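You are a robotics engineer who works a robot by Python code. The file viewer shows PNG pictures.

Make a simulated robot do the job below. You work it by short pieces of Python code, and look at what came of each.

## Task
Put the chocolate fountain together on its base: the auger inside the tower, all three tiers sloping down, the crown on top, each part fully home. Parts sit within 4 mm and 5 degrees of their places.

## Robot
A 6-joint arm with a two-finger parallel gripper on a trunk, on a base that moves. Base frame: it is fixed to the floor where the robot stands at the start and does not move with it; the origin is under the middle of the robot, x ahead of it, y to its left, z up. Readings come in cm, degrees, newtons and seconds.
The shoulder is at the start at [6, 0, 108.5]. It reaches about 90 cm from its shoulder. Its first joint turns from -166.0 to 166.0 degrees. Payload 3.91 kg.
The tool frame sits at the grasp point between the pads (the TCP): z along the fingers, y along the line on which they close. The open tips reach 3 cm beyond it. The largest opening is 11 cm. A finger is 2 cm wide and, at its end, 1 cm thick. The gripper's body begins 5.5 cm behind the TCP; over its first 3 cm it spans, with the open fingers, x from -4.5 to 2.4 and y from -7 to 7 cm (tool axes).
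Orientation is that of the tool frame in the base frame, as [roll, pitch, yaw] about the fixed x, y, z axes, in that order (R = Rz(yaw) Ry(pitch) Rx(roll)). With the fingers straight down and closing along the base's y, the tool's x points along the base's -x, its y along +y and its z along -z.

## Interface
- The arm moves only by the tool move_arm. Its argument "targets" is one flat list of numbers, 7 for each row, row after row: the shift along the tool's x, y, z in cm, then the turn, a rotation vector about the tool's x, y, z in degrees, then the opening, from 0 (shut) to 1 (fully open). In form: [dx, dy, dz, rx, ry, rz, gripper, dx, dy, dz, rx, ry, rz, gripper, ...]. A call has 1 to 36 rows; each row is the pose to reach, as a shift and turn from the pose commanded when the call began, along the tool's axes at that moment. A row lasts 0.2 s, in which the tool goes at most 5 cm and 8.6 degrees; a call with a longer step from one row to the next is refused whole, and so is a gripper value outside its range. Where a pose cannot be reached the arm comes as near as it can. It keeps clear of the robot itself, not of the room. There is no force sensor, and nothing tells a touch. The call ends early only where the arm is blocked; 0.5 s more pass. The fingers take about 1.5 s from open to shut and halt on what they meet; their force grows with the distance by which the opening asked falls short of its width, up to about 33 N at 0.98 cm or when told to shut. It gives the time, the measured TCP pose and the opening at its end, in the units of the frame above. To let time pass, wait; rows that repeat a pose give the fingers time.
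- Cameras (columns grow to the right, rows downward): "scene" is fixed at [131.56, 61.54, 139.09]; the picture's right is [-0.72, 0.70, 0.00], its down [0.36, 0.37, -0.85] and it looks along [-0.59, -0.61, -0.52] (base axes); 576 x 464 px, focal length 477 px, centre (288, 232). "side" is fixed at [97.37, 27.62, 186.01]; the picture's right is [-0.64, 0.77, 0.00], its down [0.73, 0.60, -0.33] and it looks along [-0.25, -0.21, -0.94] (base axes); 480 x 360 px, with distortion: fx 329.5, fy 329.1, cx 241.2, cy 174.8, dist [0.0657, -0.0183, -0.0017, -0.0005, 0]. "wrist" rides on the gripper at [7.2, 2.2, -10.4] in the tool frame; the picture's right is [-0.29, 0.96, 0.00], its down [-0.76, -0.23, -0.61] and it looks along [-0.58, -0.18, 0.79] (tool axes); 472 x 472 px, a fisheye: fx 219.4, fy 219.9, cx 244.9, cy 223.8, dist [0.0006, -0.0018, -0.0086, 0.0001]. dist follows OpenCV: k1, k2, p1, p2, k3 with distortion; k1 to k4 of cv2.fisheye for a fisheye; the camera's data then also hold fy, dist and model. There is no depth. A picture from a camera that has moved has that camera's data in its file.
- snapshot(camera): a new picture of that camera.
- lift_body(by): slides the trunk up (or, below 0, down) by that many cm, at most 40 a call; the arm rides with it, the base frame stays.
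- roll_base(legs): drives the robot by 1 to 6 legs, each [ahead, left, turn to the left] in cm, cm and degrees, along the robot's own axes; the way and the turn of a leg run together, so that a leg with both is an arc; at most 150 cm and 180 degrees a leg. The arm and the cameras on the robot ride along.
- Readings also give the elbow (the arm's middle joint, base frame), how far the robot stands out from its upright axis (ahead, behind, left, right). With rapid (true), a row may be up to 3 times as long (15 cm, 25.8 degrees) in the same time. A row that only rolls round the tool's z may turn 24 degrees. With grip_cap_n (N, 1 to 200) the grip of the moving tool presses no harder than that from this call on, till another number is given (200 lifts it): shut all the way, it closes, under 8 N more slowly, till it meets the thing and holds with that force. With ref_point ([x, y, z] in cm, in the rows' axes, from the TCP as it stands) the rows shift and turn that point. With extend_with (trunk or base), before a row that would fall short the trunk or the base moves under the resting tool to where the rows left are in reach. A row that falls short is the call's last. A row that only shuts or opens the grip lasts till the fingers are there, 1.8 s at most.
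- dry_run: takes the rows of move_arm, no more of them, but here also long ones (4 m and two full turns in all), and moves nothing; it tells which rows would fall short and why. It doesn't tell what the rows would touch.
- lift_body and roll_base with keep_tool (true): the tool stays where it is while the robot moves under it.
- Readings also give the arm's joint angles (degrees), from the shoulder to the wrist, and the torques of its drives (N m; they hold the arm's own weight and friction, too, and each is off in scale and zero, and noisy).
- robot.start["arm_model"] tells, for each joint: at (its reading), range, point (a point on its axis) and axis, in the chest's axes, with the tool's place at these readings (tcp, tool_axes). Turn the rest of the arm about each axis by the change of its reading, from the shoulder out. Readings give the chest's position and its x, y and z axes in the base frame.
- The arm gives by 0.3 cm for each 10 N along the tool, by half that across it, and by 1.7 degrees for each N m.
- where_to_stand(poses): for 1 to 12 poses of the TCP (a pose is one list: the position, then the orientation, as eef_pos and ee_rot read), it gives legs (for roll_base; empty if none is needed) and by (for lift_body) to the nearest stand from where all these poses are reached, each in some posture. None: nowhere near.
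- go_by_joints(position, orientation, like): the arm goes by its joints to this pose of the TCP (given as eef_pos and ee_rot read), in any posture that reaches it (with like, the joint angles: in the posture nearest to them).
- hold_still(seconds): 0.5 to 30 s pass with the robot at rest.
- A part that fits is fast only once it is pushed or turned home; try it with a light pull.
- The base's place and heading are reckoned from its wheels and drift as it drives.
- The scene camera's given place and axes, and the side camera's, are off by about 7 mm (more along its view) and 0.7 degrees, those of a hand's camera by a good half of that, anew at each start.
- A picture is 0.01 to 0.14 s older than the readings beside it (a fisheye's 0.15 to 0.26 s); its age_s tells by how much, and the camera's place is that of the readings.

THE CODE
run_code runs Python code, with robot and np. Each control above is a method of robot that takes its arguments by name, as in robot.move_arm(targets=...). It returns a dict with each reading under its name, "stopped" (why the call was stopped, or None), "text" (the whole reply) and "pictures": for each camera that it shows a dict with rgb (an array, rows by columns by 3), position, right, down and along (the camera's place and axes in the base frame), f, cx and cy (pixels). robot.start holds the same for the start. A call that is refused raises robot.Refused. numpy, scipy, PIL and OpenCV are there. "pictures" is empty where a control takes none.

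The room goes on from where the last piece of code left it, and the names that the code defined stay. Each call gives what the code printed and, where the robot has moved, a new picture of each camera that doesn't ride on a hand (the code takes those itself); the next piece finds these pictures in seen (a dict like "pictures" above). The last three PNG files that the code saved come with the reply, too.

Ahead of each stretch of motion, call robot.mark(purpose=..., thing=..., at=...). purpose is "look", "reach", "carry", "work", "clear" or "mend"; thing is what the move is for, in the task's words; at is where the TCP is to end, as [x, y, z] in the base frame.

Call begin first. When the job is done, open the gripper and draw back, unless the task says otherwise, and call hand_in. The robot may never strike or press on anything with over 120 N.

Request:
begin()

```text
The code runs in /workdir/runs/start0.
time_s: 0.0
eef_pos: [36.37, 8.57, 116.53]
ee_rot: [-179.9, 0.1, 179.9]
finger_gap: 10.98
joint angles: [-15.8, 2.7, 0.0, 95.7, 0.0, 81.6, 15.8]
joint torques: [-0.63, -6.85, -0.65, -7.21, 0.11, 0.06, 0.01]
elbow: [4.86, -0.09, 145.04]
trunk travel left (down, up): [-52.5, 6.5]
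robot x, y, heading: [0.34, 0.05, 0.4]
stands out: [41.1, 29.6, 29.6, 29.6]
chest position: [0.05, 0.07, 108.42]
chest axes: [[1.0, 0.0, -0.0002], [0.0, 1.0, -0.0006], [0.0002, 0.0006, 1.0]]
at 0 s; pictures: scene, side
```

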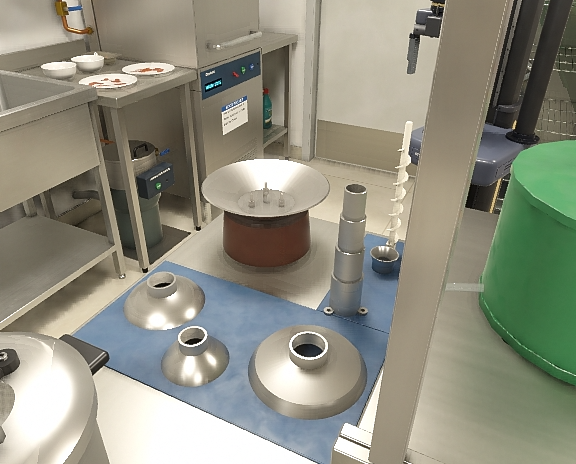

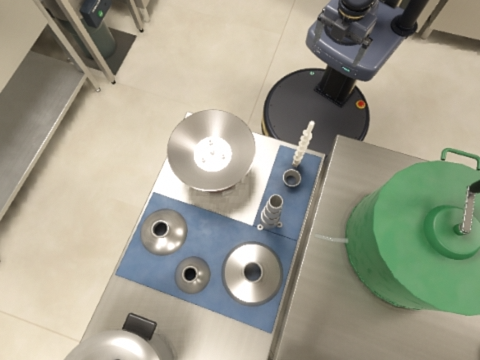

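```python
import numpy as np, cv2, json
from PIL import Image
S=robot.start
for k,v in S.items():
    if k!='pictures': print(k, v)
for k,p in S['pictures'].items():
    print(k,{a:b for a,b in p.items() if a!='rgb'})
def crop(p,box,s,name):
    im=Image.fromarray(np.asarray(p['rgb']).astype(np.uint8)).crop(box)
    im=im.resize((int(im.width*s),int(im.height*s)),Image.BICUBIC); im.save(name)
crop(S['pictures']['scene'],(100,100,440,440),3.5,'a.png')
crop(S['pictures']['side'],(110,90,350,330),5,'b.png')
w=robot.snapshot(camera='wrist')
print(w.keys())
p=w['pictures']['wrist']
print({a:b for a,b in p.items() if a!='rgb'})
crop(p,(0,0,472,472),2,'c.png')
```

```text
stopped None
text time_s: 0.0
eef_pos: [36.37, 8.57, 116.53]
ee_rot: [-179.9, 0.1, 179.9]
finger_gap: 10.98
joint angles: [-15.8, 2.7, 0.0, 95.7, 0.0, 81.6, 15.8]
joint torques: [-0.63, -6.85, -0.65, -7.21, 0.11, 0.06, 0.01]
elbow: [4.86, -0.09, 145.04]
trunk travel left (down, up): [-52.5, 6.5]
robot x, y, heading: [0.34, 0.05, 0.4]
stands out: [41.1, 29.6, 29.6, 29.6]
chest position: [0.05, 0.07, 108.42]
chest axes: [[1.0, 0.0, -0.0002], [0.0, 1.0, -0.0006], [0.0002, 0.0006, 1.0]]
time_s 0.0
eef_pos [36.37, 8.57, 116.53]
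ee_rot [-179.9, 0.1, 179.9]
finger_gap 10.98
joint angles [-15.8, 2.7, 0.0, 95.7, 0.0, 81.6, 15.8]
joint torques [-0.63, -6.85, -0.65, -7.21, 0.11, 0.06, 0.01]
elbow [4.86, -0.09, 145.04]
trunk travel left (down, up) [-52.5, 6.5]
robot x, y, heading [0.34, 0.05, 0.4]
stands out [41.1, 29.6, 29.6, 29.6]
chest position [0.05, 0.07, 108.42]
chest axes [[1.0, 0.0, -0.0002], [0.0, 1.0, -0.0006], [0.0002, 0.0006, 1.0]]
arm_model {'at': [-15.78, 2.7, 0.0, 95.66, 0.0, 81.64, 15.78], 'range': [[-164.0, 164.0], [-84.0, 118.0], [0.0, 0.0], [2.0, 152.0], [-164.0, 164.0], [-115.0, 115.0], [-172.0, 172.0]], 'point': [[5.98, -0.05, -16.55], [5.98, -0.06, 0.02], [6.48, 0.07, 10.93], [4.74, -0.43, 36.52], [14.56, 2.34, 31.99], [36.31, 8.49, 28.68], [36.32, 8.5, 21.68]], 'axis': [[0.0002, 0.0006, -1.0], [-0.272, 0.9623, 0.0005], [0.0, 0.0, 0.0], [-0.272, 0.9623, 0.0005], [0.9521, 0.2692, -0.145], [-0.272, 0.9623, 0.0005], [0.0002, 0.0006, -1.0]], 'slides': [False, False, False, False, False, False, False], 'tcp': [36.32, 8.51, 8.18], 'tool_axes': [[-1.0, -0.0001, -0.0002], [-0.0001, 1.0, 0.0006], [0.0002, 0.0006, -1.0]]}
scene {'position': array([131.56,  61.54, 139.09]), 'right': array([-0.7176,  0.6965,  0.    ]), 'down': array([ 0.3632,  0.3742, -0.8532]), 'along': array([-0.5942, -0.6123, -0.5215]), 'f': 476.8, 'cx': 288.0, 'cy': 232.0, 'age_s': 0.044}
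wrist {'position': array([ 29.2 ,  10.87, 127.  ]), 'right': array([ 0.2898,  0.9571, -0.0013]), 'down': array([ 0.7602, -0.2294,  0.6079]), 'along': array([ 0.5815, -0.1772, -0.794 ]), 'f': 219.4, 'cx': 244.9, 'cy': 223.8, 'fy': 219.9, 'dist': array([ 0.0006, -0.0018, -0.0086,  0.0001]), 'model': 'fisheye', 'age_s': 0.261}
side {'position': array([ 97.37,  27.62, 186.01]), 'right': array([-0.6362,  0.7715,  0.    ]), 'down': array([ 0.729 ,  0.6012, -0.3274]), 'along': array([-0.2526, -0.2083, -0.9449]), 'f': 329.5, 'cx': 241.2, 'cy': 174.8, 'fy': 329.1, 'dist': array([ 0.0657, -0.0183, -0.0017, -0.0005,  0.    ]), 'model': 'radial', 'age_s': 0.038}
dict_keys(['stopped', 'text', 'taken', 'pictures'])
{'position': array([ 29.2 ,  10.87, 127.  ]), 'right': array([ 0.2898,  0.9571, -0.0013]), 'down': array([ 0.7602, -0.2294,  0.6079]), 'along': array([ 0.5815, -0.1772, -0.794 ]), 'f': 219.4, 'cx': 244.9, 'cy': 223.8, 'fy': 219.9, 'dist': array([ 0.0006, -0.0018, -0.0086,  0.0001]), 'model': 'fisheye', 'age_s': 0.261}
at 0 s; pictures: a.png, b.png, c.png
```

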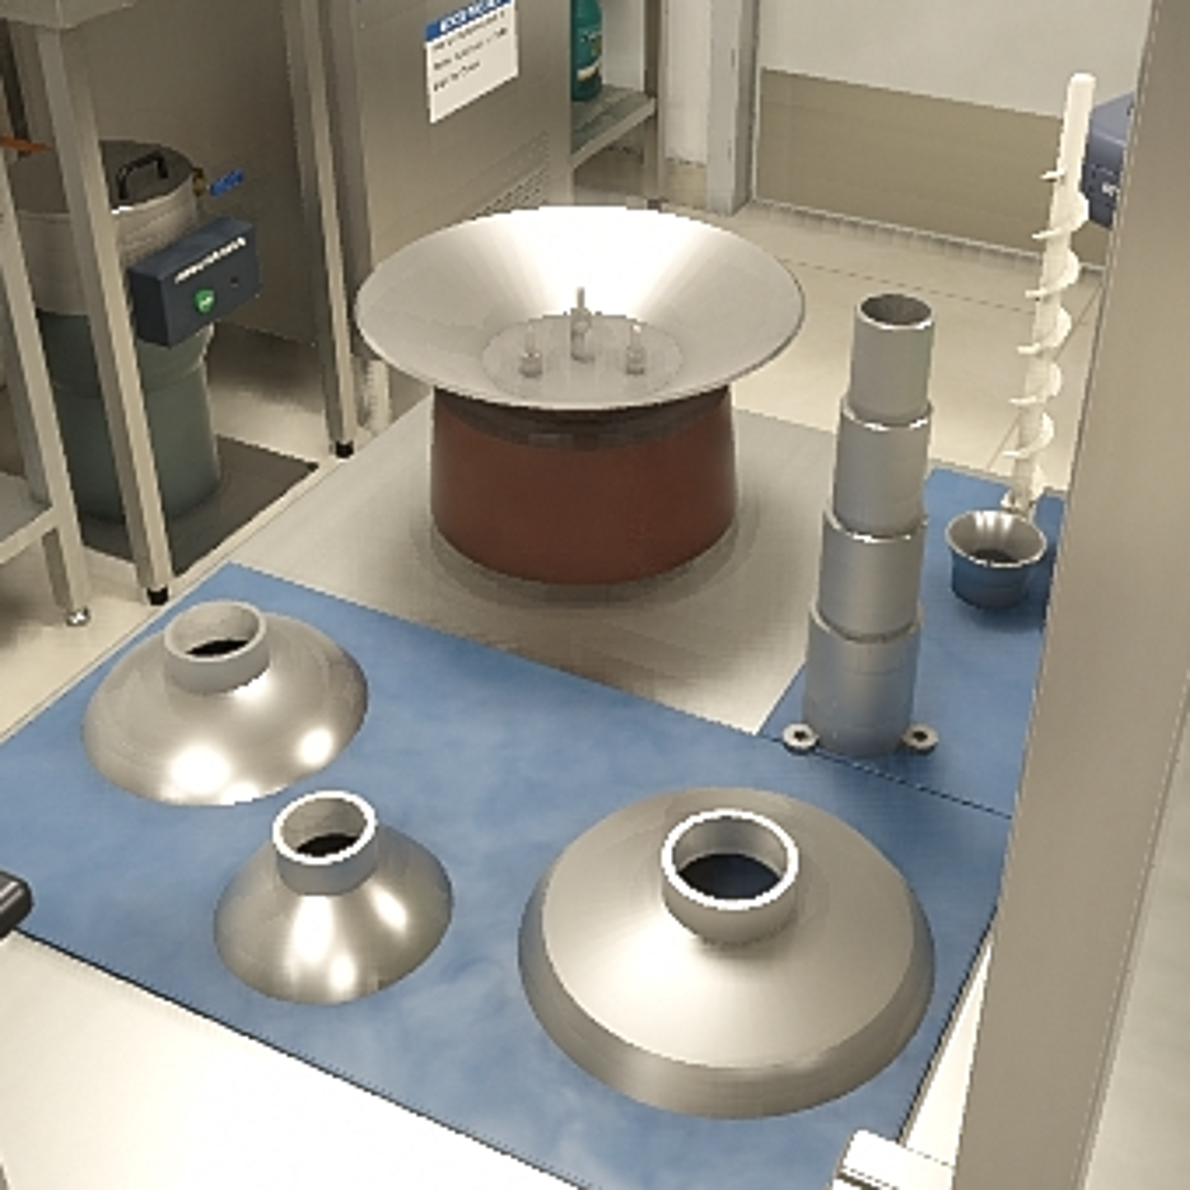

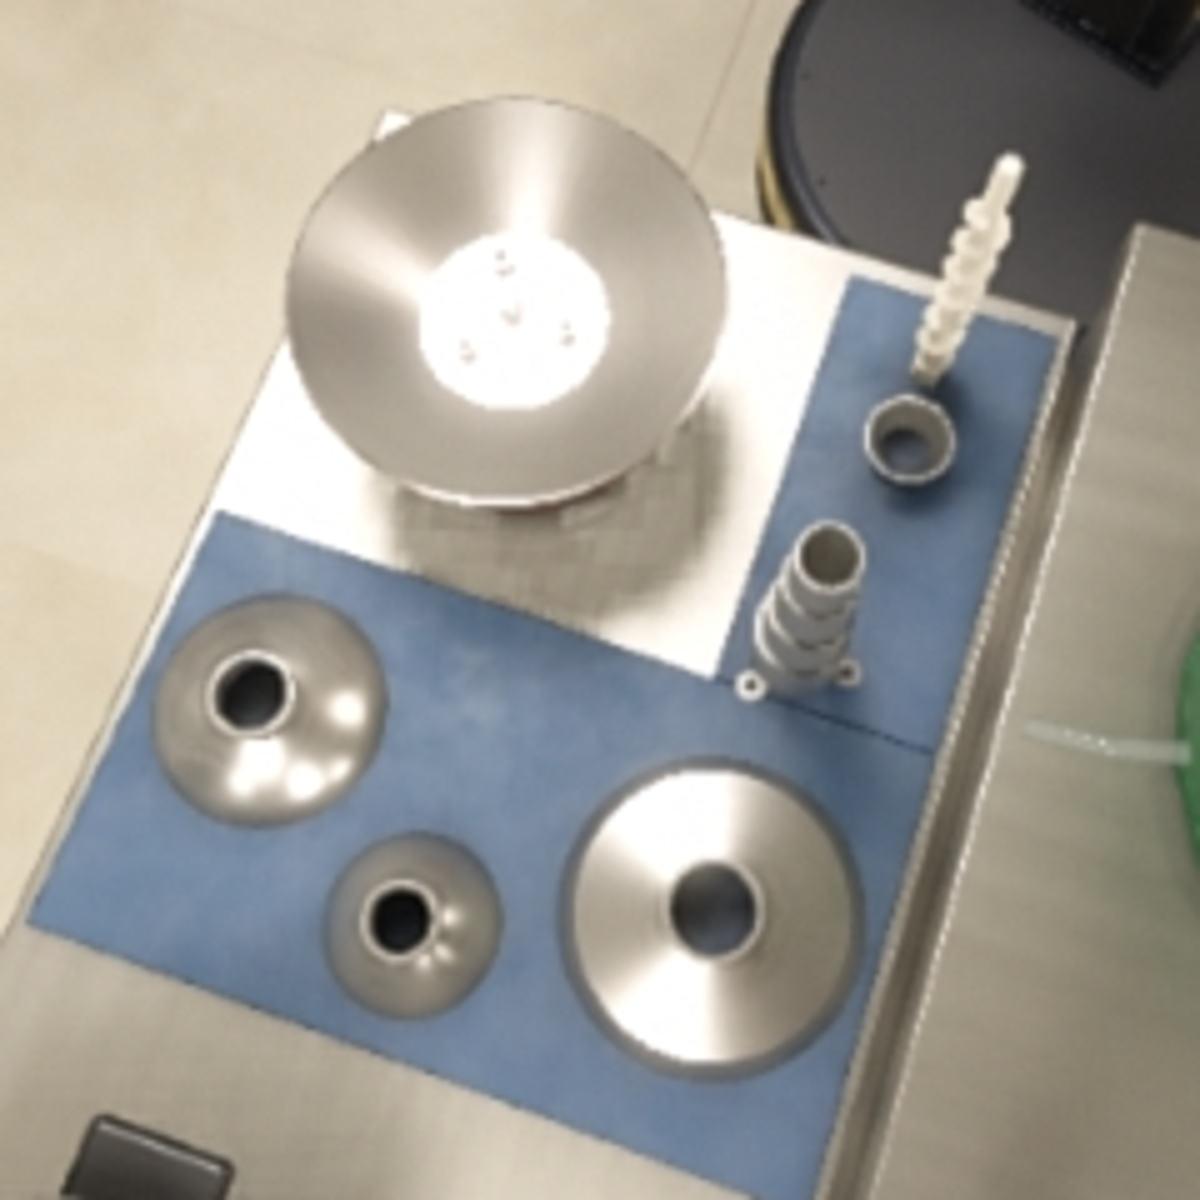

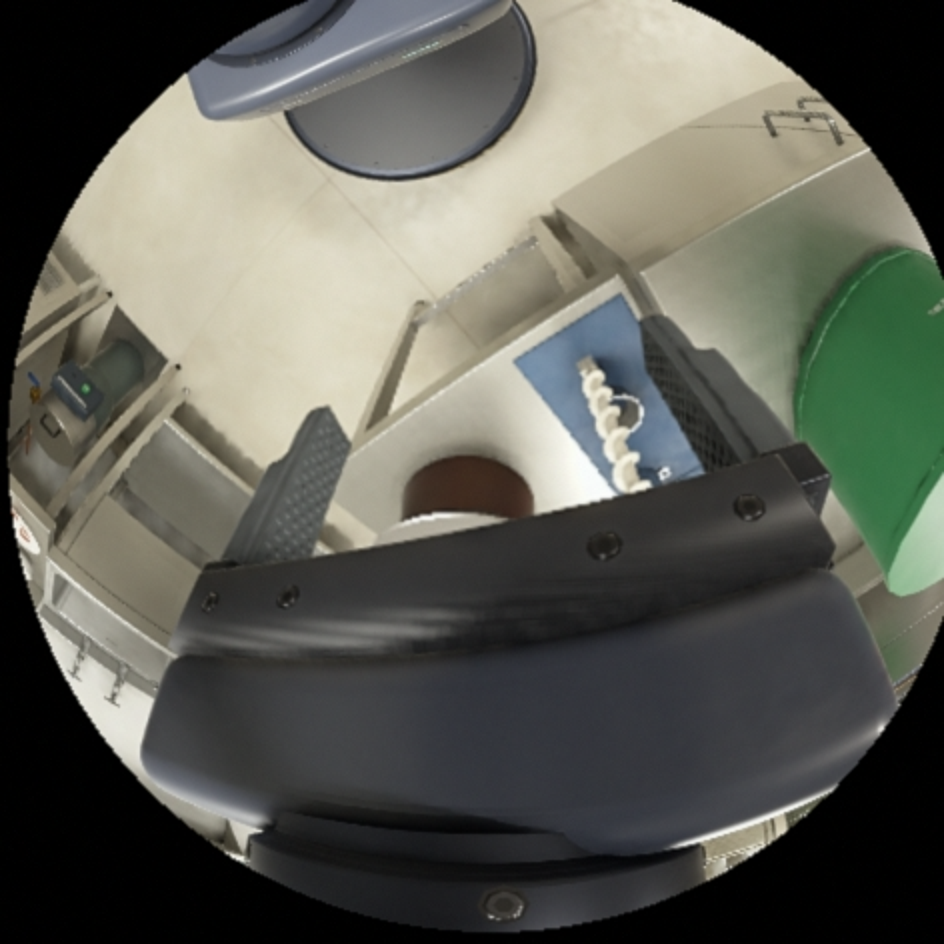

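```python
from scipy.spatial.transform import Rotation as Rot
from scipy.optimize import least_squares
from PIL import ImageDraw
def camR(p): 
    R=np.array([p['right'],p['down'],p['along']],float)
    U,_,Vt=np.linalg.svd(R); return U@Vt
def proj(p,X):
    X=np.atleast_2d(np.array(X,float)); c=(X-np.array(p['position']))@camR(p).T
    fx=p['f']; fy=p.get('fy',fx); m=p.get('model')
    if m=='fisheye':
        r=np.hypot(c[:,0],c[:,1]); th=np.arctan2(r,c[:,2]); k=p['dist']
        td=th*(1+k[0]*th**2+k[1]*th**4+k[2]*th**6+k[3]*th**8)
        s=td/np.maximum(r,1e-9); x=c[:,0]*s; y=c[:,1]*s
    else:
        x=c[:,0]/c[:,2]; y=c[:,1]/c[:,2]
        if m=='radial':
            k1,k2,p1,p2,k3=p['dist']; r2=x*x+y*y; g=1+k1*r2+k2*r2**2+k3*r2**3
            x,y=x*g+2*p1*x*y+p2*(r2+2*x*x), y*g+p1*(r2+2*y*y)+2*p2*x*y
    return np.stack([fx*x+p['cx'],fy*y+p['cy']],1)
def ray(p,uv):
    uv=np.atleast_2d(np.array(uv,float)); fx=p['f']; fy=p.get('fy',fx); m=p.get('model')
    x=(uv[:,0]-p['cx'])/fx; y=(uv[:,1]-p['cy'])/fy
    if m=='fisheye':
        td=np.hypot(x,y); th=td.copy(); k=p['dist']
        for i in range(30): th=td/(1+k[0]*th**2+k[1]*th**4+k[2]*th**6+k[3]*th**8)
        s=np.sin(th)/np.maximum(td,1e-9); d=np.stack([x*s,y*s,np.cos(th)],1)
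    else:
        if m=='radial':
            k1,k2,p1,p2,k3=p['dist']; x0,y0=x.copy(),y.copy()
            for i in range(20):
                r2=x*x+y*y; g=1+k1*r2+k2*r2**2+k3*r2**3
                x,y=(x0-2*p1*x*y-p2*(r2+2*x*x))/g,(y0-p1*(r2+2*y*y)-2*p2*x*y)/g
        d=np.stack([x,y,np.ones_like(x)],1); d/=np.linalg.norm(d,axis=1)[:,None]
    return d@camR(p)
def onz(p,uv,z):
    d=ray(p,uv); o=np.array(p['position']); t=(z-o[2])/d[:,2]; return o+d*t[:,None]
def tri(*obs):
    A=np.zeros((3,3)); b=np.zeros(3); L=[]
    for p,uv in obs:
        d=ray(p,uv)[0]; o=np.array(p['position']); M=np.eye(3)-np.outer(d,d); A+=M; b+=M@o; L.append((M,o))
    X=np.linalg.solve(A,b); return X.round(2),[round(float(np.linalg.norm(M@(X-o))),2) for M,o in L]
def view(p,box,s,name,pts=None,lines=None,grid=10,gamma=1.0,levels=None):
    # box in pixel coords (x0,y0,x1,y1); pixel centres at integer coords
    a=np.asarray(p['rgb']).astype(float)
    if levels is not None: a=np.clip((a-levels[0])/(levels[1]-levels[0]),0,1)*255
    a=(255*(a/255)**gamma).astype(np.uint8)
    im=Image.fromarray(a).crop(box); im=im.resize((int(im.width*s),int(im.height*s)),Image.BICUBIC)
    d=ImageDraw.Draw(im); T=lambda u,v:((u-box[0]+.5)*s,(v-box[1]+.5)*s)
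    if grid:
        for u in range(int(np.ceil(box[0]/grid))*grid,box[2],grid):
            x,_=T(u,0); d.line([(x,0),(x,8)],fill=(255,0,0)); d.text((x+2,8),str(u),fill=(255,0,0))
        for v in range(int(np.ceil(box[1]/grid))*grid,box[3],grid):
            _,y=T(0,v); d.line([(0,y),(8,y)],fill=(255,0,0)); d.text((10,y-5),str(v),fill=(255,0,0))
    if pts is not None:
        for u,v in pts:
            x,y=T(u,v); d.ellipse([x-1.5,y-1.5,x+1.5,y+1.5],fill=(255,0,0))
    if lines is not None:
        for L in lines:
            d.line([T(u,v) for u,v in L],fill=(0,255,0),width=1)
    if name: im.save(name)
    return im
sc=S['pictures']['scene']; sd=S['pictures']['side']; w0=p
A=lambda x,y:(100+x/3.5-.5,100+y/3.5-.5)
B=lambda x,y:(110+x/5-.5,90+y/5-.5)
for n,a,b in [('tower top',(895,310),(832,555)),('lug1',(800,737),(750,686)),('lug2',(920,737),(846,672)),('big',(730,858),(715,909)),('mid',(215,630),(251,691)),('small',(325,826),(399,920)),('crown',(996,537),(910,438)),('auger top',(1082,77),(1011,162)),('basin',(581,305),(507,298)),('mat corner',(232,563),(220,511)),('mat corner2',(756,734),(714,678)),('mat3',(935,469),(853,276)),('pin',(531,358),(467,353)),('pin2',(635,355),(567,334))]:
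    print(n,tri((sc,A(*a)),(sd,B(*b))))
view(sc,(235,165,300,220),16,'a.png',grid=5)
view(sd,(188,130,238,178),20,'b.png',grid=5,levels=(180,255))
view(sc,(360,110,430,290),7,'c.png',grid=10)
```

```text
tower top (array([ 76.04,  20.52, 105.66]), [0.62, 0.62])
lug1 (array([79.86, 19.71, 82.25]), [0.74, 0.74])
lug2 (array([75.21, 23.83, 82.01]), [0.71, 0.71])
big (array([92.1 , 26.43, 86.93]), [0.83, 0.83])
mid (array([99.94, -2.56, 87.58]), [0.65, 0.65])
small (array([103.98,  13.08,  87.54]), [0.66, 0.66])
crown (array([61.07, 17.89, 85.  ]), [0.66, 0.66])
auger top (array([ 54.91,  15.43, 110.4 ]), [0.42, 0.42])
basin (array([73.16, -4.58, 96.11]), [0.46, 0.46])
mat corner (array([ 92.82, -13.77,  82.67]), [0.59, 0.59])
mat corner2 (array([80.85, 17.59, 81.74]), [0.76, 0.76])
mat3 (array([52.81,  7.43, 81.47]), [0.68, 0.68])
pin (array([76.81, -4.89, 93.83]), [0.5, 0.5])
pin2 (array([72.02, -1.13, 93.7 ]), [0.53, 0.53])
at 0 s; pictures: a.png, b.png, c.png
```

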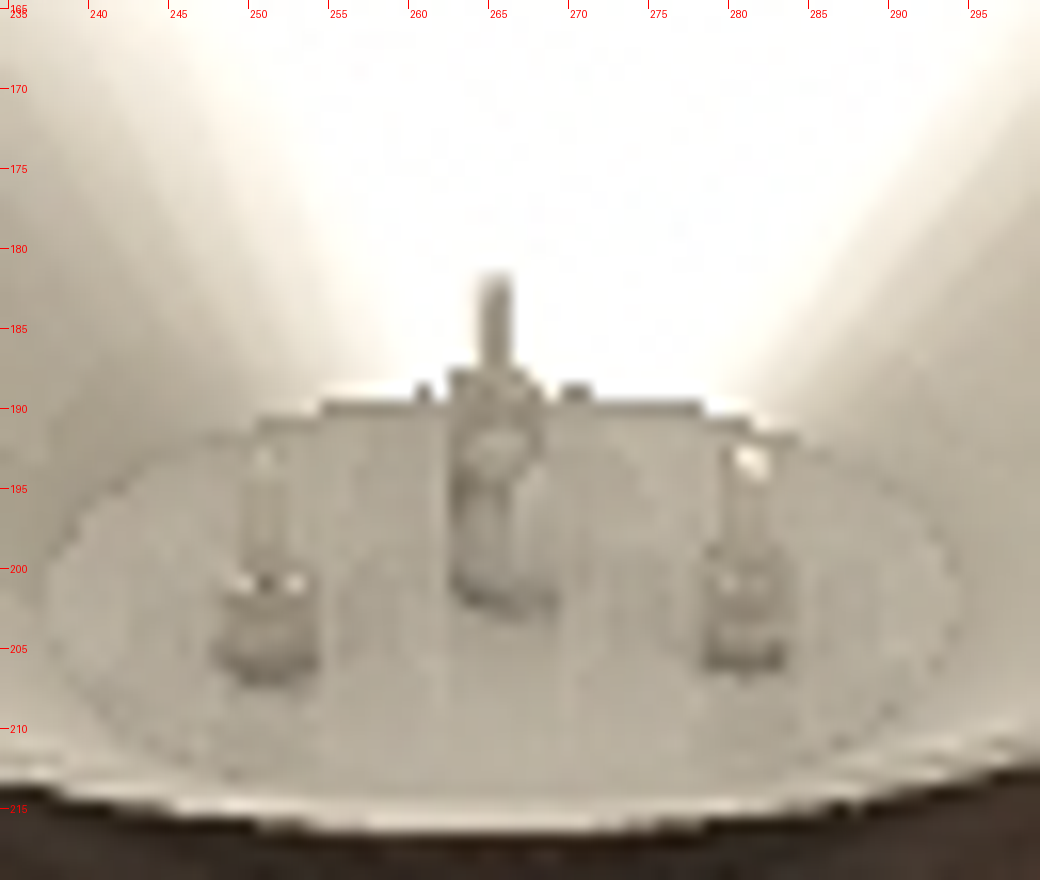

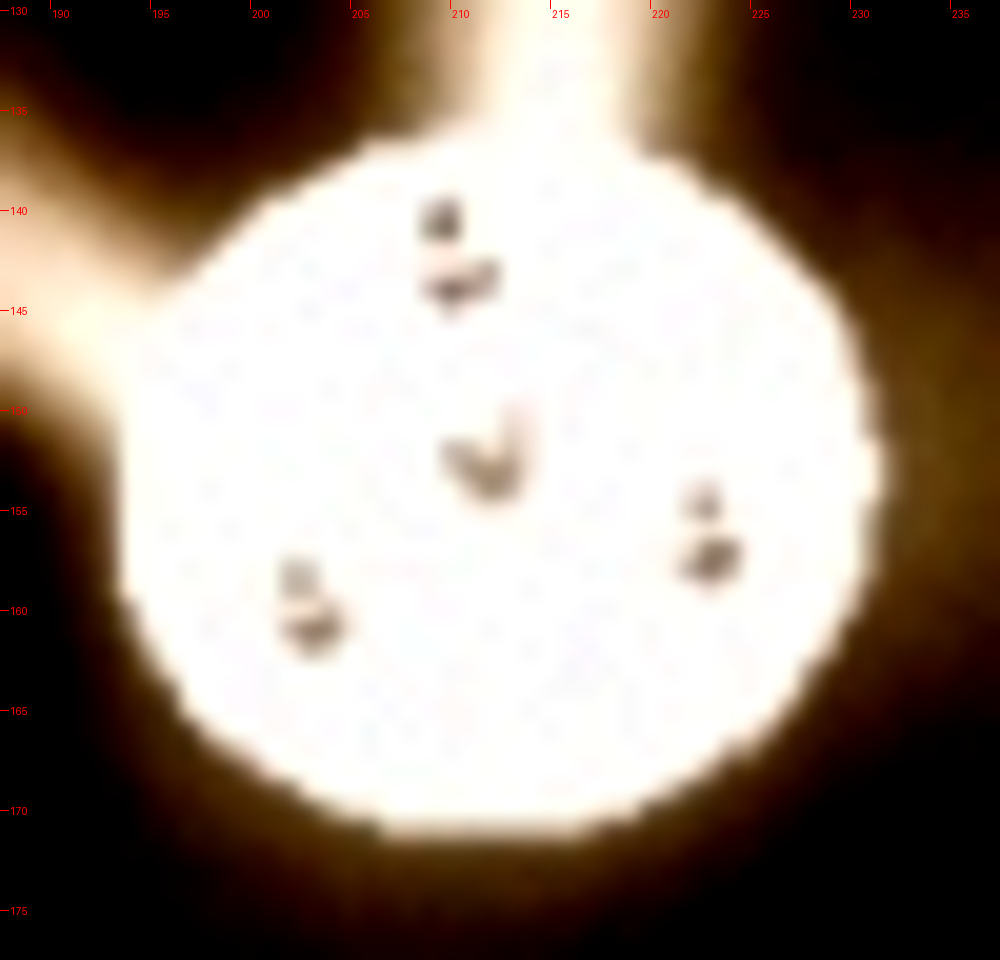

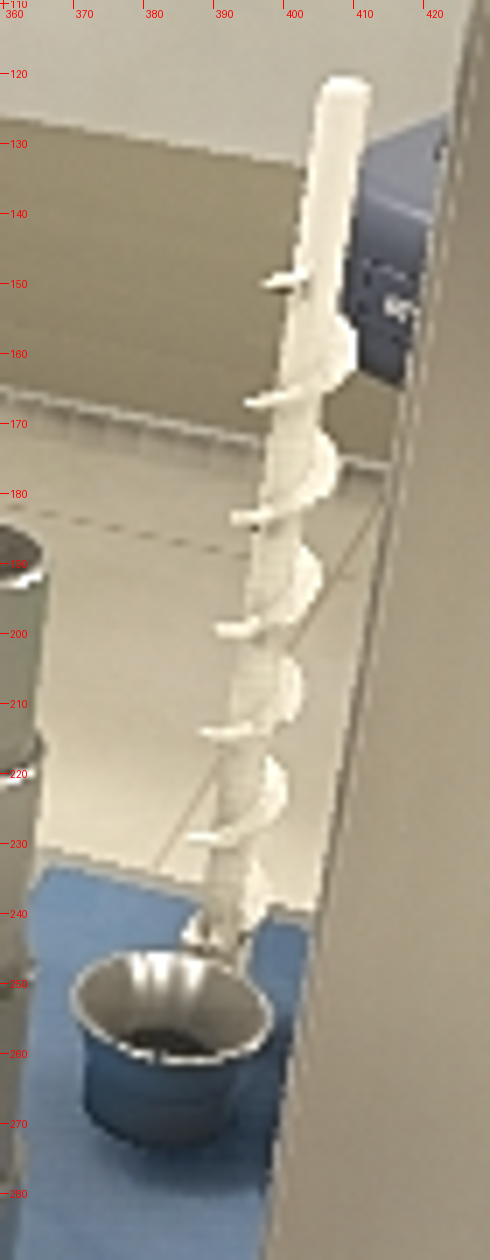

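```python
view(sd,(0,0,480,360),2.6,'a.png',grid=20)
view(sc,(0,0,576,464),2.2,'b.png',grid=20)
view(w0,(170,90,380,290),5.5,'c.png',grid=10)
for n,uv,z in [('tab corner R',B(385,112),81.5),('tab corner L',B(1075,322),81.5),('tab side',B(0,945),81.5),('tab side L',B(820,1195),81.5)]:
    print(n,onz(sd,uv,z).round(1))
```

```text
tab corner R [[ 63.5 -25.7  81.5]]
tab corner L [[45.5 21.7 81.5]]
tab side [[119.8  -4.8  81.5]]
tab side L [[99.5 41.4 81.5]]
at 0 s; pictures: a.png, b.png, c.png
```

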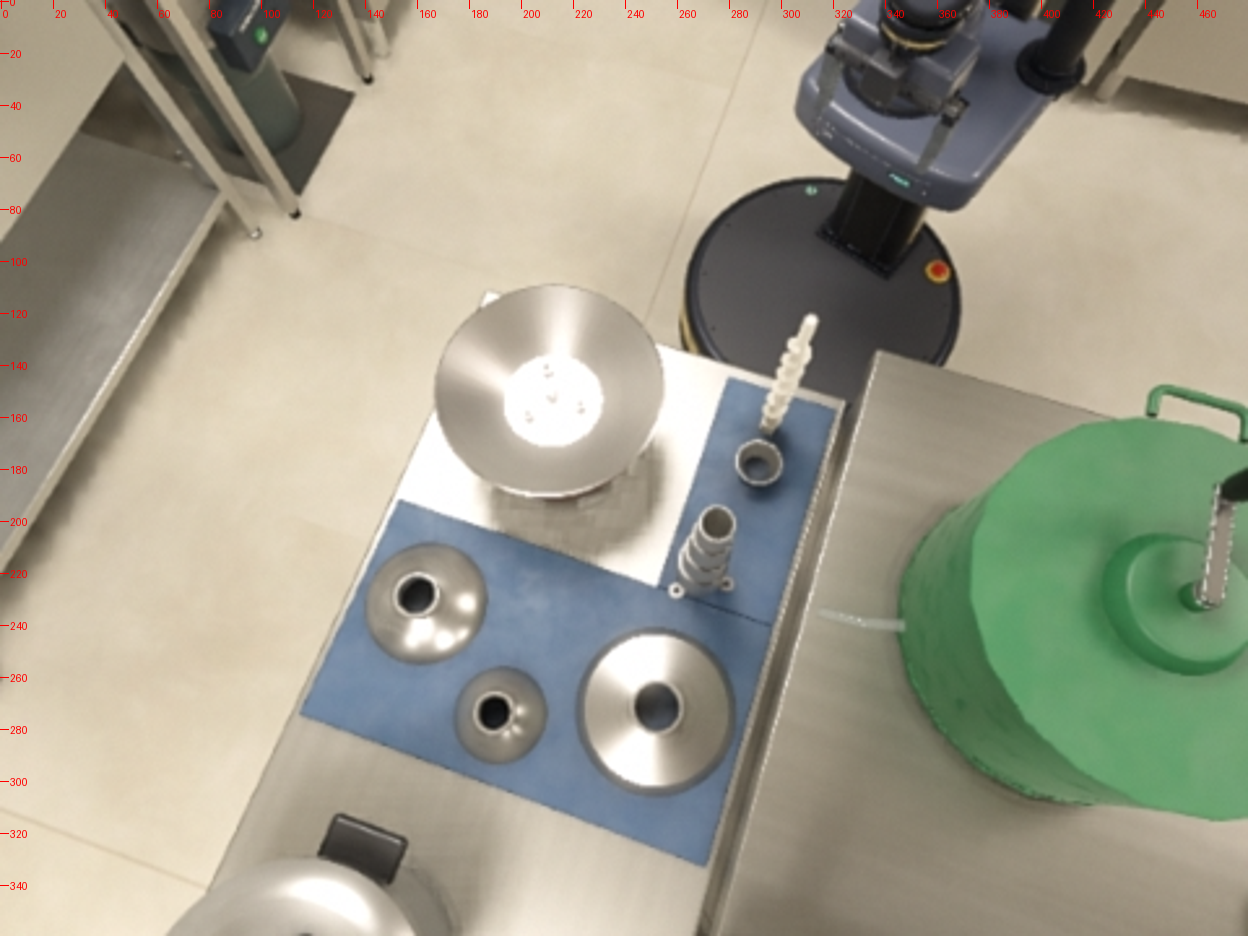

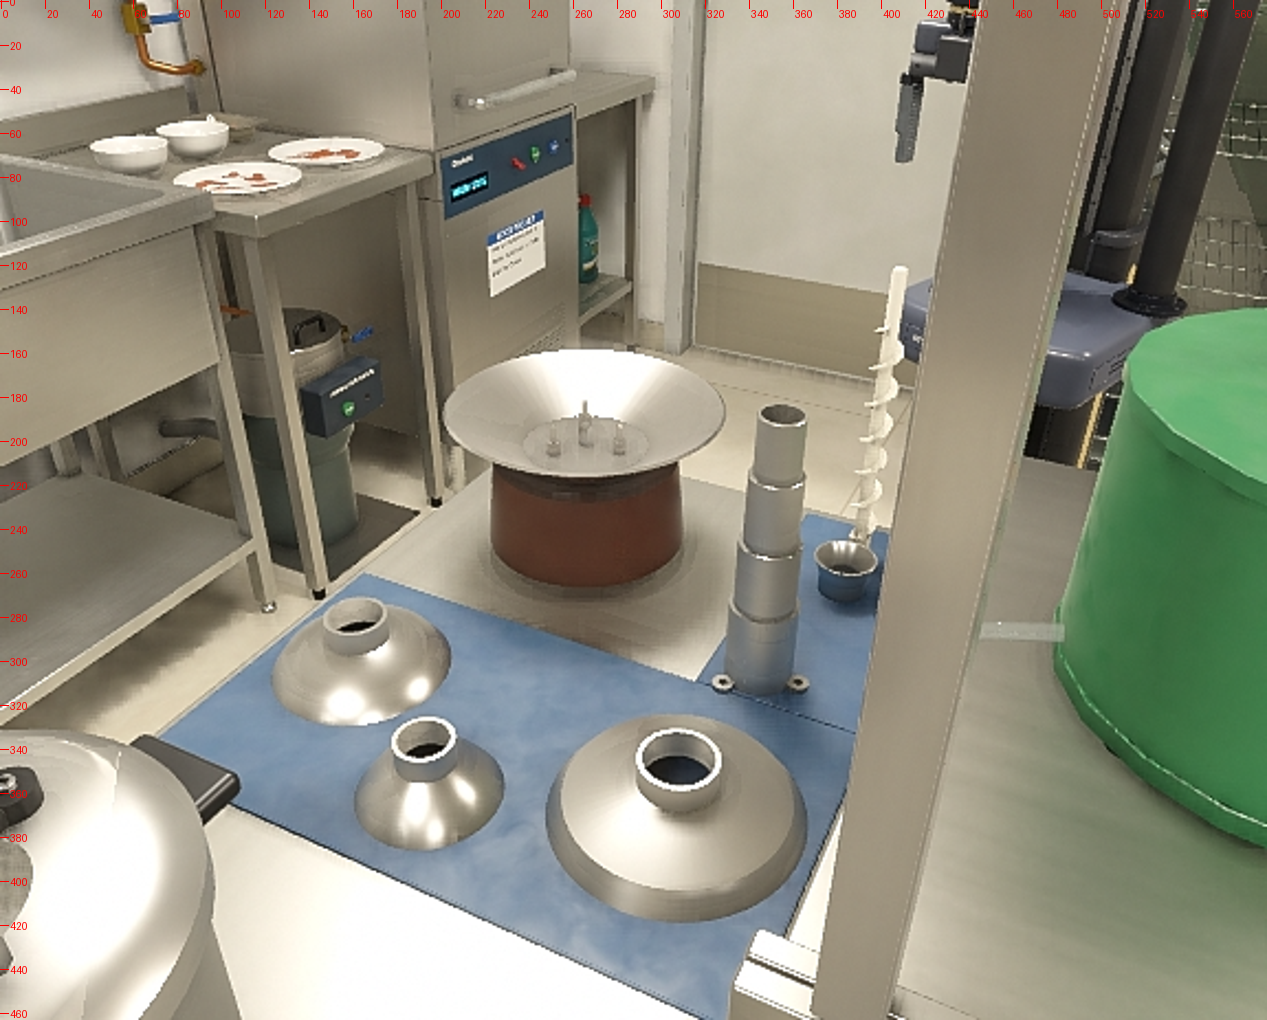

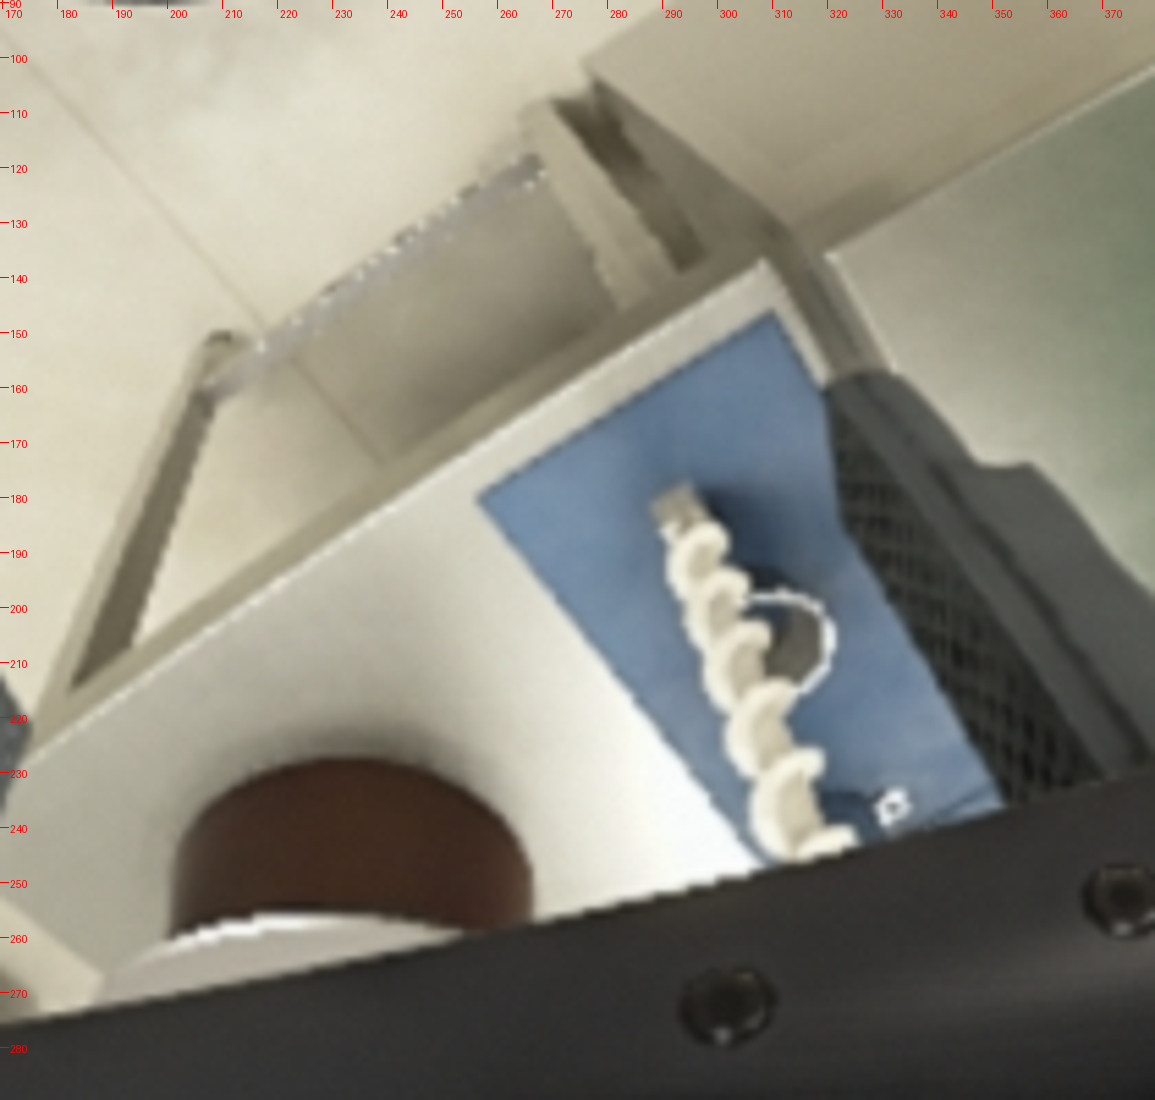

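```python
ang=np.radians(20.6); Ru=np.array([[np.cos(ang),np.sin(ang)],[-np.sin(ang),np.cos(ang)]])
uv_=lambda X:(Ru@np.array(X)[:2]).round(1)
xy_=lambda u,v:Ru.T@np.array([u,v])
a=lambda x,y:(x/2.6-.5,y/2.6-.5); b=lambda x,y:(x/2.2-.5,y/2.2-.5)
for n,pa,pb in [('sink foot',(256,236),(267,609)),('tab foot',(297,216),(320,596)),('tab foot2',(369,81),(436,504)),('handle',(338,818),(145,738)),('handle2',(406,838),(238,780))]:
    X,e=tri((sd,a(*pa)),(sc,b(*pb))); print(n,X,e,uv_(X))
print('shelf edge',[uv_(onz(sd,a(*q),18)[0]) for q in [(222,200),(0,560)]])
for n,X in dict(c1=(63.5,-25.7),c2=(45.5,21.7),s1=(119.8,-4.8),s2=(99.5,41.4),fount=(73.2,-4.6),tower=(76,20.5),auger=(54.9,15.4),crown=(61.1,17.9),big=(92.1,26.4),mid=(99.9,-2.6),small=(104,13.1)).items(): print(n,uv_(X))
print('counter corner',tri((sd,a(878,352)),(w0,(170+826/5.5-.5,90+256/5.5-.5))))
print('mat corner',tri((sd,B(853,276)),(w0,(170+476/5.5-.5,90+497/5.5-.5))),tri((sc,A(935,469)),(w0,(170+476/5.5-.5,90+497/5.5-.5))))
AM=S['arm_model']; AX=[np.array(x,float) for x in AM['axis']]; PT=[np.array(x,float) for x in AM['point']]; Q0=np.array(AM['at']); RNG=np.array(AM['range'])
def fk(q,chest=np.zeros(3),Rc=np.eye(3)):
    R=np.eye(3); t=np.zeros(3); pts=[]
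    for i in range(7):
        pts.append(R@PT[i]+t)
        if i==2: continue
        Ri=Rot.from_rotvec(AX[i]/np.linalg.norm(AX[i])*np.radians(q[i]-Q0[i])).as_matrix()
        t=t+R@(PT[i]-Ri@PT[i]); R=R@Ri
    P=R@np.array(AM['tcp'])+t; Rt=R@np.array(AM['tool_axes']).T
    return Rc@P+chest,Rc@Rt,np.array(pts)@Rc.T+chest
IDX=[0,1,3,4,5,6]
def ik(P,R,q0,chest,Rc,bounded=True):
    def f(x):
        q=np.zeros(7); q[IDX]=x; p_,R_,_=fk(q,chest,Rc)
        return np.r_[p_-P,20*Rot.from_matrix(R_@R.T).as_rotvec()]
    x0=np.array(q0,float)[IDX]
    if bounded: r=least_squares(f,np.clip(x0,RNG[IDX,0]+.01,RNG[IDX,1]-.01),bounds=(RNG[IDX,0],RNG[IDX,1]))
    else: r=least_squares(f,x0,method='lm')
    q=np.zeros(7); q[IDX]=r.x; return q,np.linalg.norm(r.fun)
def toolR(az,tilt):
    # fingers point to azimuth az, tilt below horizontal, camera on top
    az=np.radians(az); t=np.radians(tilt)
    z=np.array([np.cos(az)*np.cos(t),np.sin(az)*np.cos(t),-np.sin(t)])
    x=np.array([np.cos(az)*np.sin(t),np.sin(az)*np.sin(t),np.cos(t)])
    return np.stack([x,np.cross(z,x),z],1)
print(fk(S['joint angles'],np.array(S['chest position']))[0])
print(fk([0,0,0,90,0,0,0]))
```

```text
sink foot [  64.73 -113.42   10.57] [1.02, 1.02] [  20.7 -128.9]
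tab foot [  54.68 -110.24   10.41] [0.89, 0.89] [  12.4 -122.4]
tab foot2 [  15.29 -125.52    9.62] [0.73, 0.73] [ -29.9 -122.9]
handle [119.96   9.38  95.72] [0.62, 0.62] [115.6 -33.4]
handle2 [117.32  15.51  94.95] [0.68, 0.68] [115.3 -26.8]
shelf edge [array([  17.6, -134.2]), array([ 105.6, -135.3])]
c1 [ 50.4 -46.4]
c2 [50.2  4.3]
s1 [110.5 -46.6]
s2 [107.7   3.7]
fount [ 66.9 -30.1]
tower [78.4 -7.6]
auger [56.8 -4.9]
crown [63.5 -4.7]
big [95.5 -7.7]
mid [ 92.6 -37.6]
small [102.  -24.3]
counter corner (array([41.64, 21.2 , 89.56]), [0.34, 0.34])
mat corner (array([51.75,  7.19, 80.06]), [0.48, 0.48]) (array([51.88,  6.4 , 80.39]), [0.38, 0.38])
[ 36.36172835   8.58911106 116.57710479]
(array([57.07047606, -0.07941845, 33.4380674 ]), array([[ 1.99944722e-04, -8.00410630e-05,  1.00000018e+00],
       [ 5.33954291e-04,  1.00000004e+00,  7.99142370e-05],
       [-9.99999862e-01,  5.34058382e-04,  2.00047456e-04]]), array([[ 5.98000000e+00, -5.00000000e-02, -1.65500000e+01],
       [ 5.97985933e+00, -6.08990375e-02,  1.99994324e-02],
       [ 5.98356345e+00, -7.26470264e-02,  1.09422175e+01],
       [ 2.97368724e+00, -8.25940734e-02,  3.64189961e+01],
       [ 1.37266283e+01, -8.79835337e-02,  3.34189245e+01],
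       [ 3.65704685e+01, -8.61948504e-02,  3.34268100e+01],
       [ 4.35704727e+01, -8.23990056e-02,  3.34380656e+01]]))
at 0 s; pictures: none, as the robot has not moved
```

```python
def avgsnap(cam,n=6):
    ps=[robot.snapshot(camera=cam)['pictures'][cam] for i in range(n)]
    p=dict(ps[-1]); p['rgb']=np.mean([np.asarray(q['rgb'],float) for q in ps],0); 
    return p,float(np.std([np.asarray(q['rgb'],float) for q in ps],0).mean())
sc0,s1=avgsnap('scene'); sd0,s2=avgsnap('side'); w0,s3=avgsnap('wrist'); print(s1,s2,s3)
view(sc0,(315,175,410,325),8,'a.png',grid=10)
view(sd0,(245,115,325,240),9,'b.png',grid=10)
view(sc0,(115,260,375,425),5,'c.png',grid=10)
for q in [(797,100),(803,125),(935,208),(962,208),(1085,110)]: print(onz(sd,a(*q),88).round(1))
```

```text
0.6596575501719252 0.6635608394100205 3.5995312077932304
[[15.8 -9.2 88. ]]
[[18.6 -6.1 88. ]]
[[18.5 15.3 88. ]]
[[16.3 18.  88. ]]
[[-7.1 22.4 88. ]]
at 0 s; pictures: a.png, b.png, c.png
```

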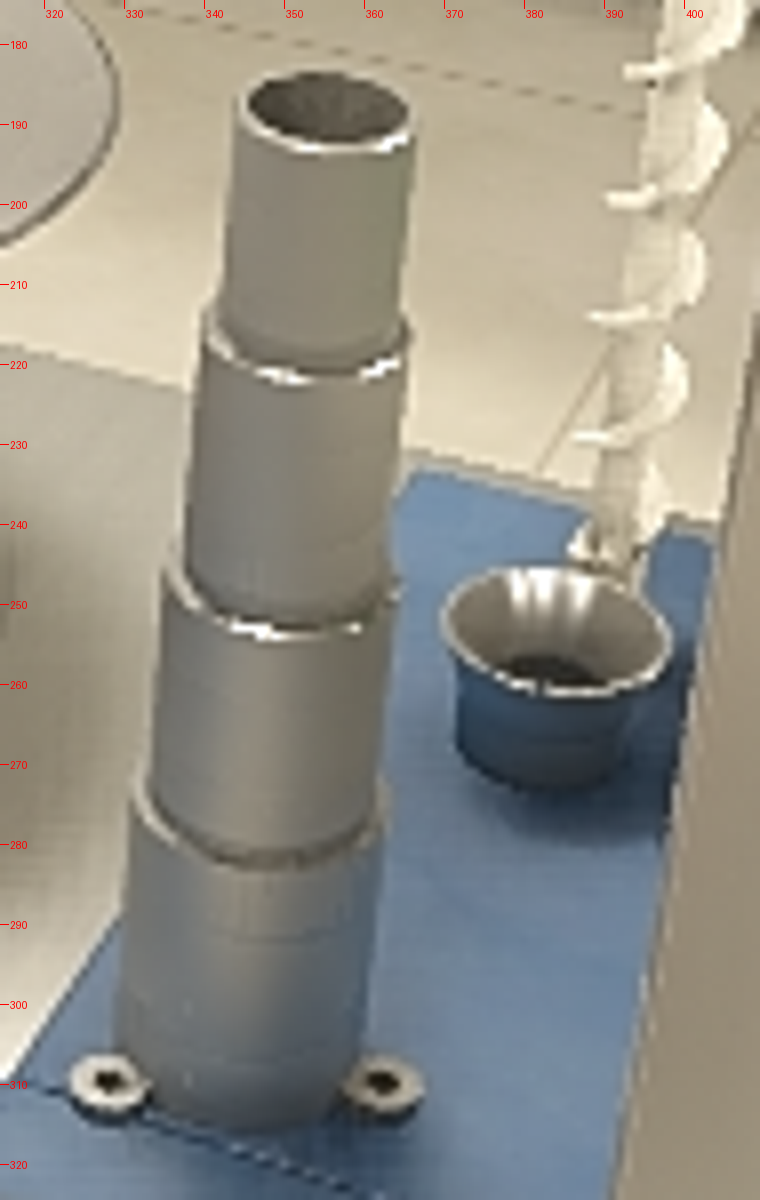

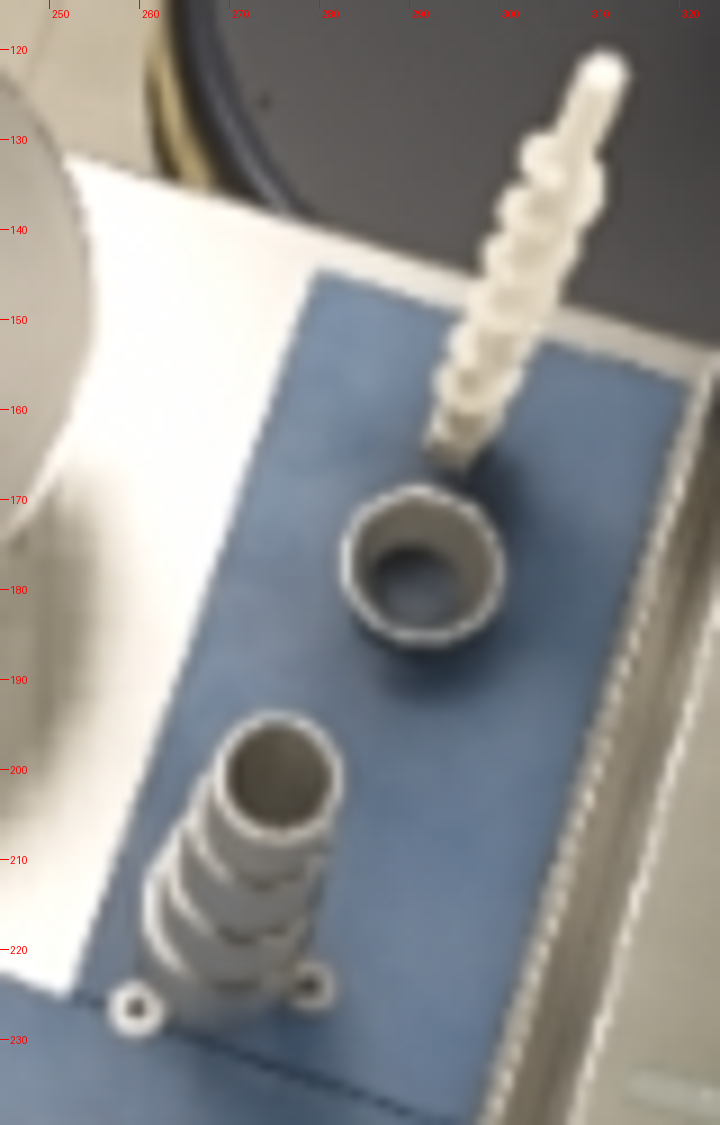

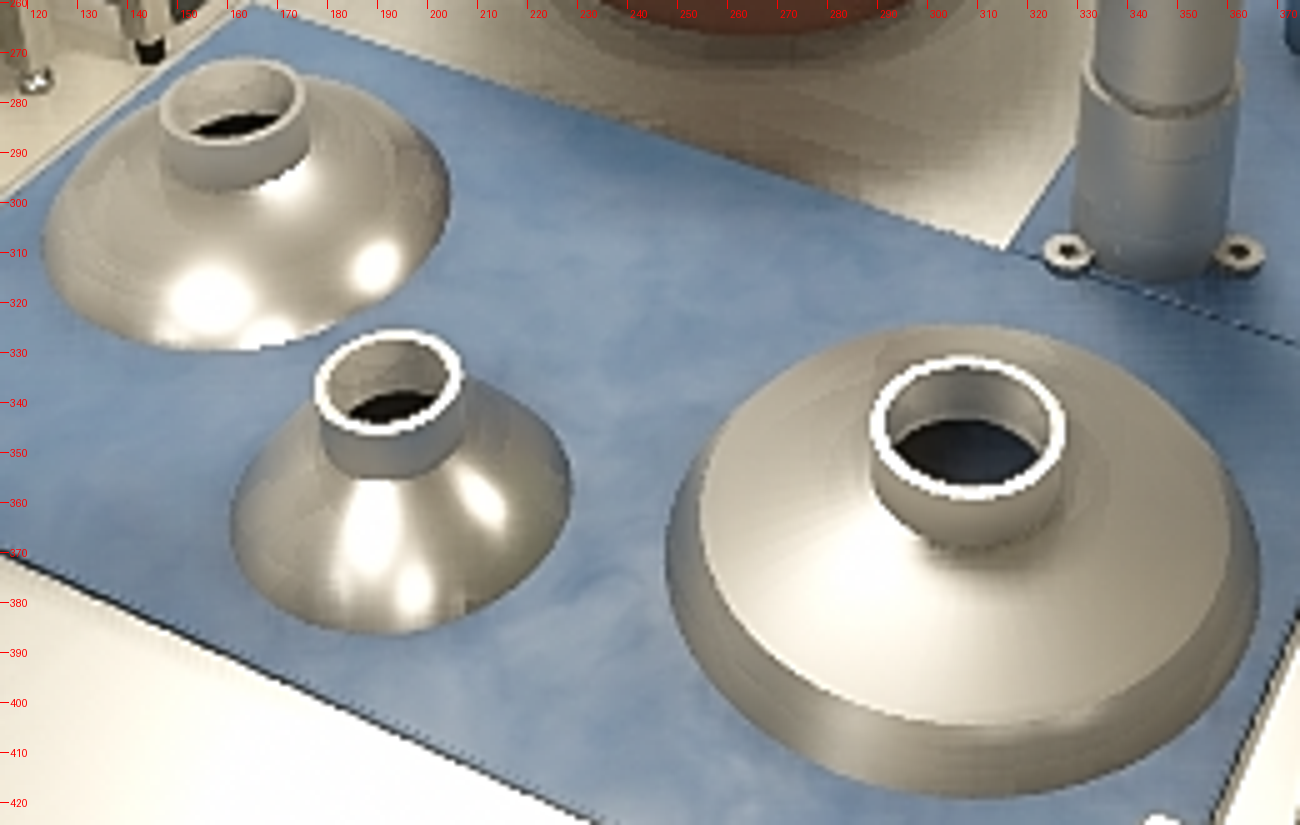

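```python
def RT(r): return np.array(r['eef_pos'],float),Rot.from_euler('xyz',r['ee_rot'],degrees=True).as_matrix()
P0,R0=RT(S)
def fingerlines(P,R,gap):
    L=[]
    for s in (-1,1):
        y0=s*gap/2; y1=s*(gap/2+1)
        L.append([P+R@np.array(v) for v in [(-1,y0,-2),(-1,y0,3),(1,y0,3),(1,y0,-2)]])
        L.append([P+R@np.array(v) for v in [(-1,y0,3),(-1,y1,3),(1,y1,3),(1,y0,3)]])
    return L
FL=fingerlines(P0,R0,10.98)
view(sc0,(395,0,455,85),12,'a.png',lines=[proj(sc0,l) for l in FL],grid=5)
view(sd0,(300,0,390,80),12,'b.png',lines=[proj(sd0,l) for l in FL],grid=5)
view(w0,(90,120,400,300),4,'c.png',lines=[proj(w0,l) for l in FL],grid=10)
```

```text
at 0 s; pictures: a.png, b.png, c.png
```

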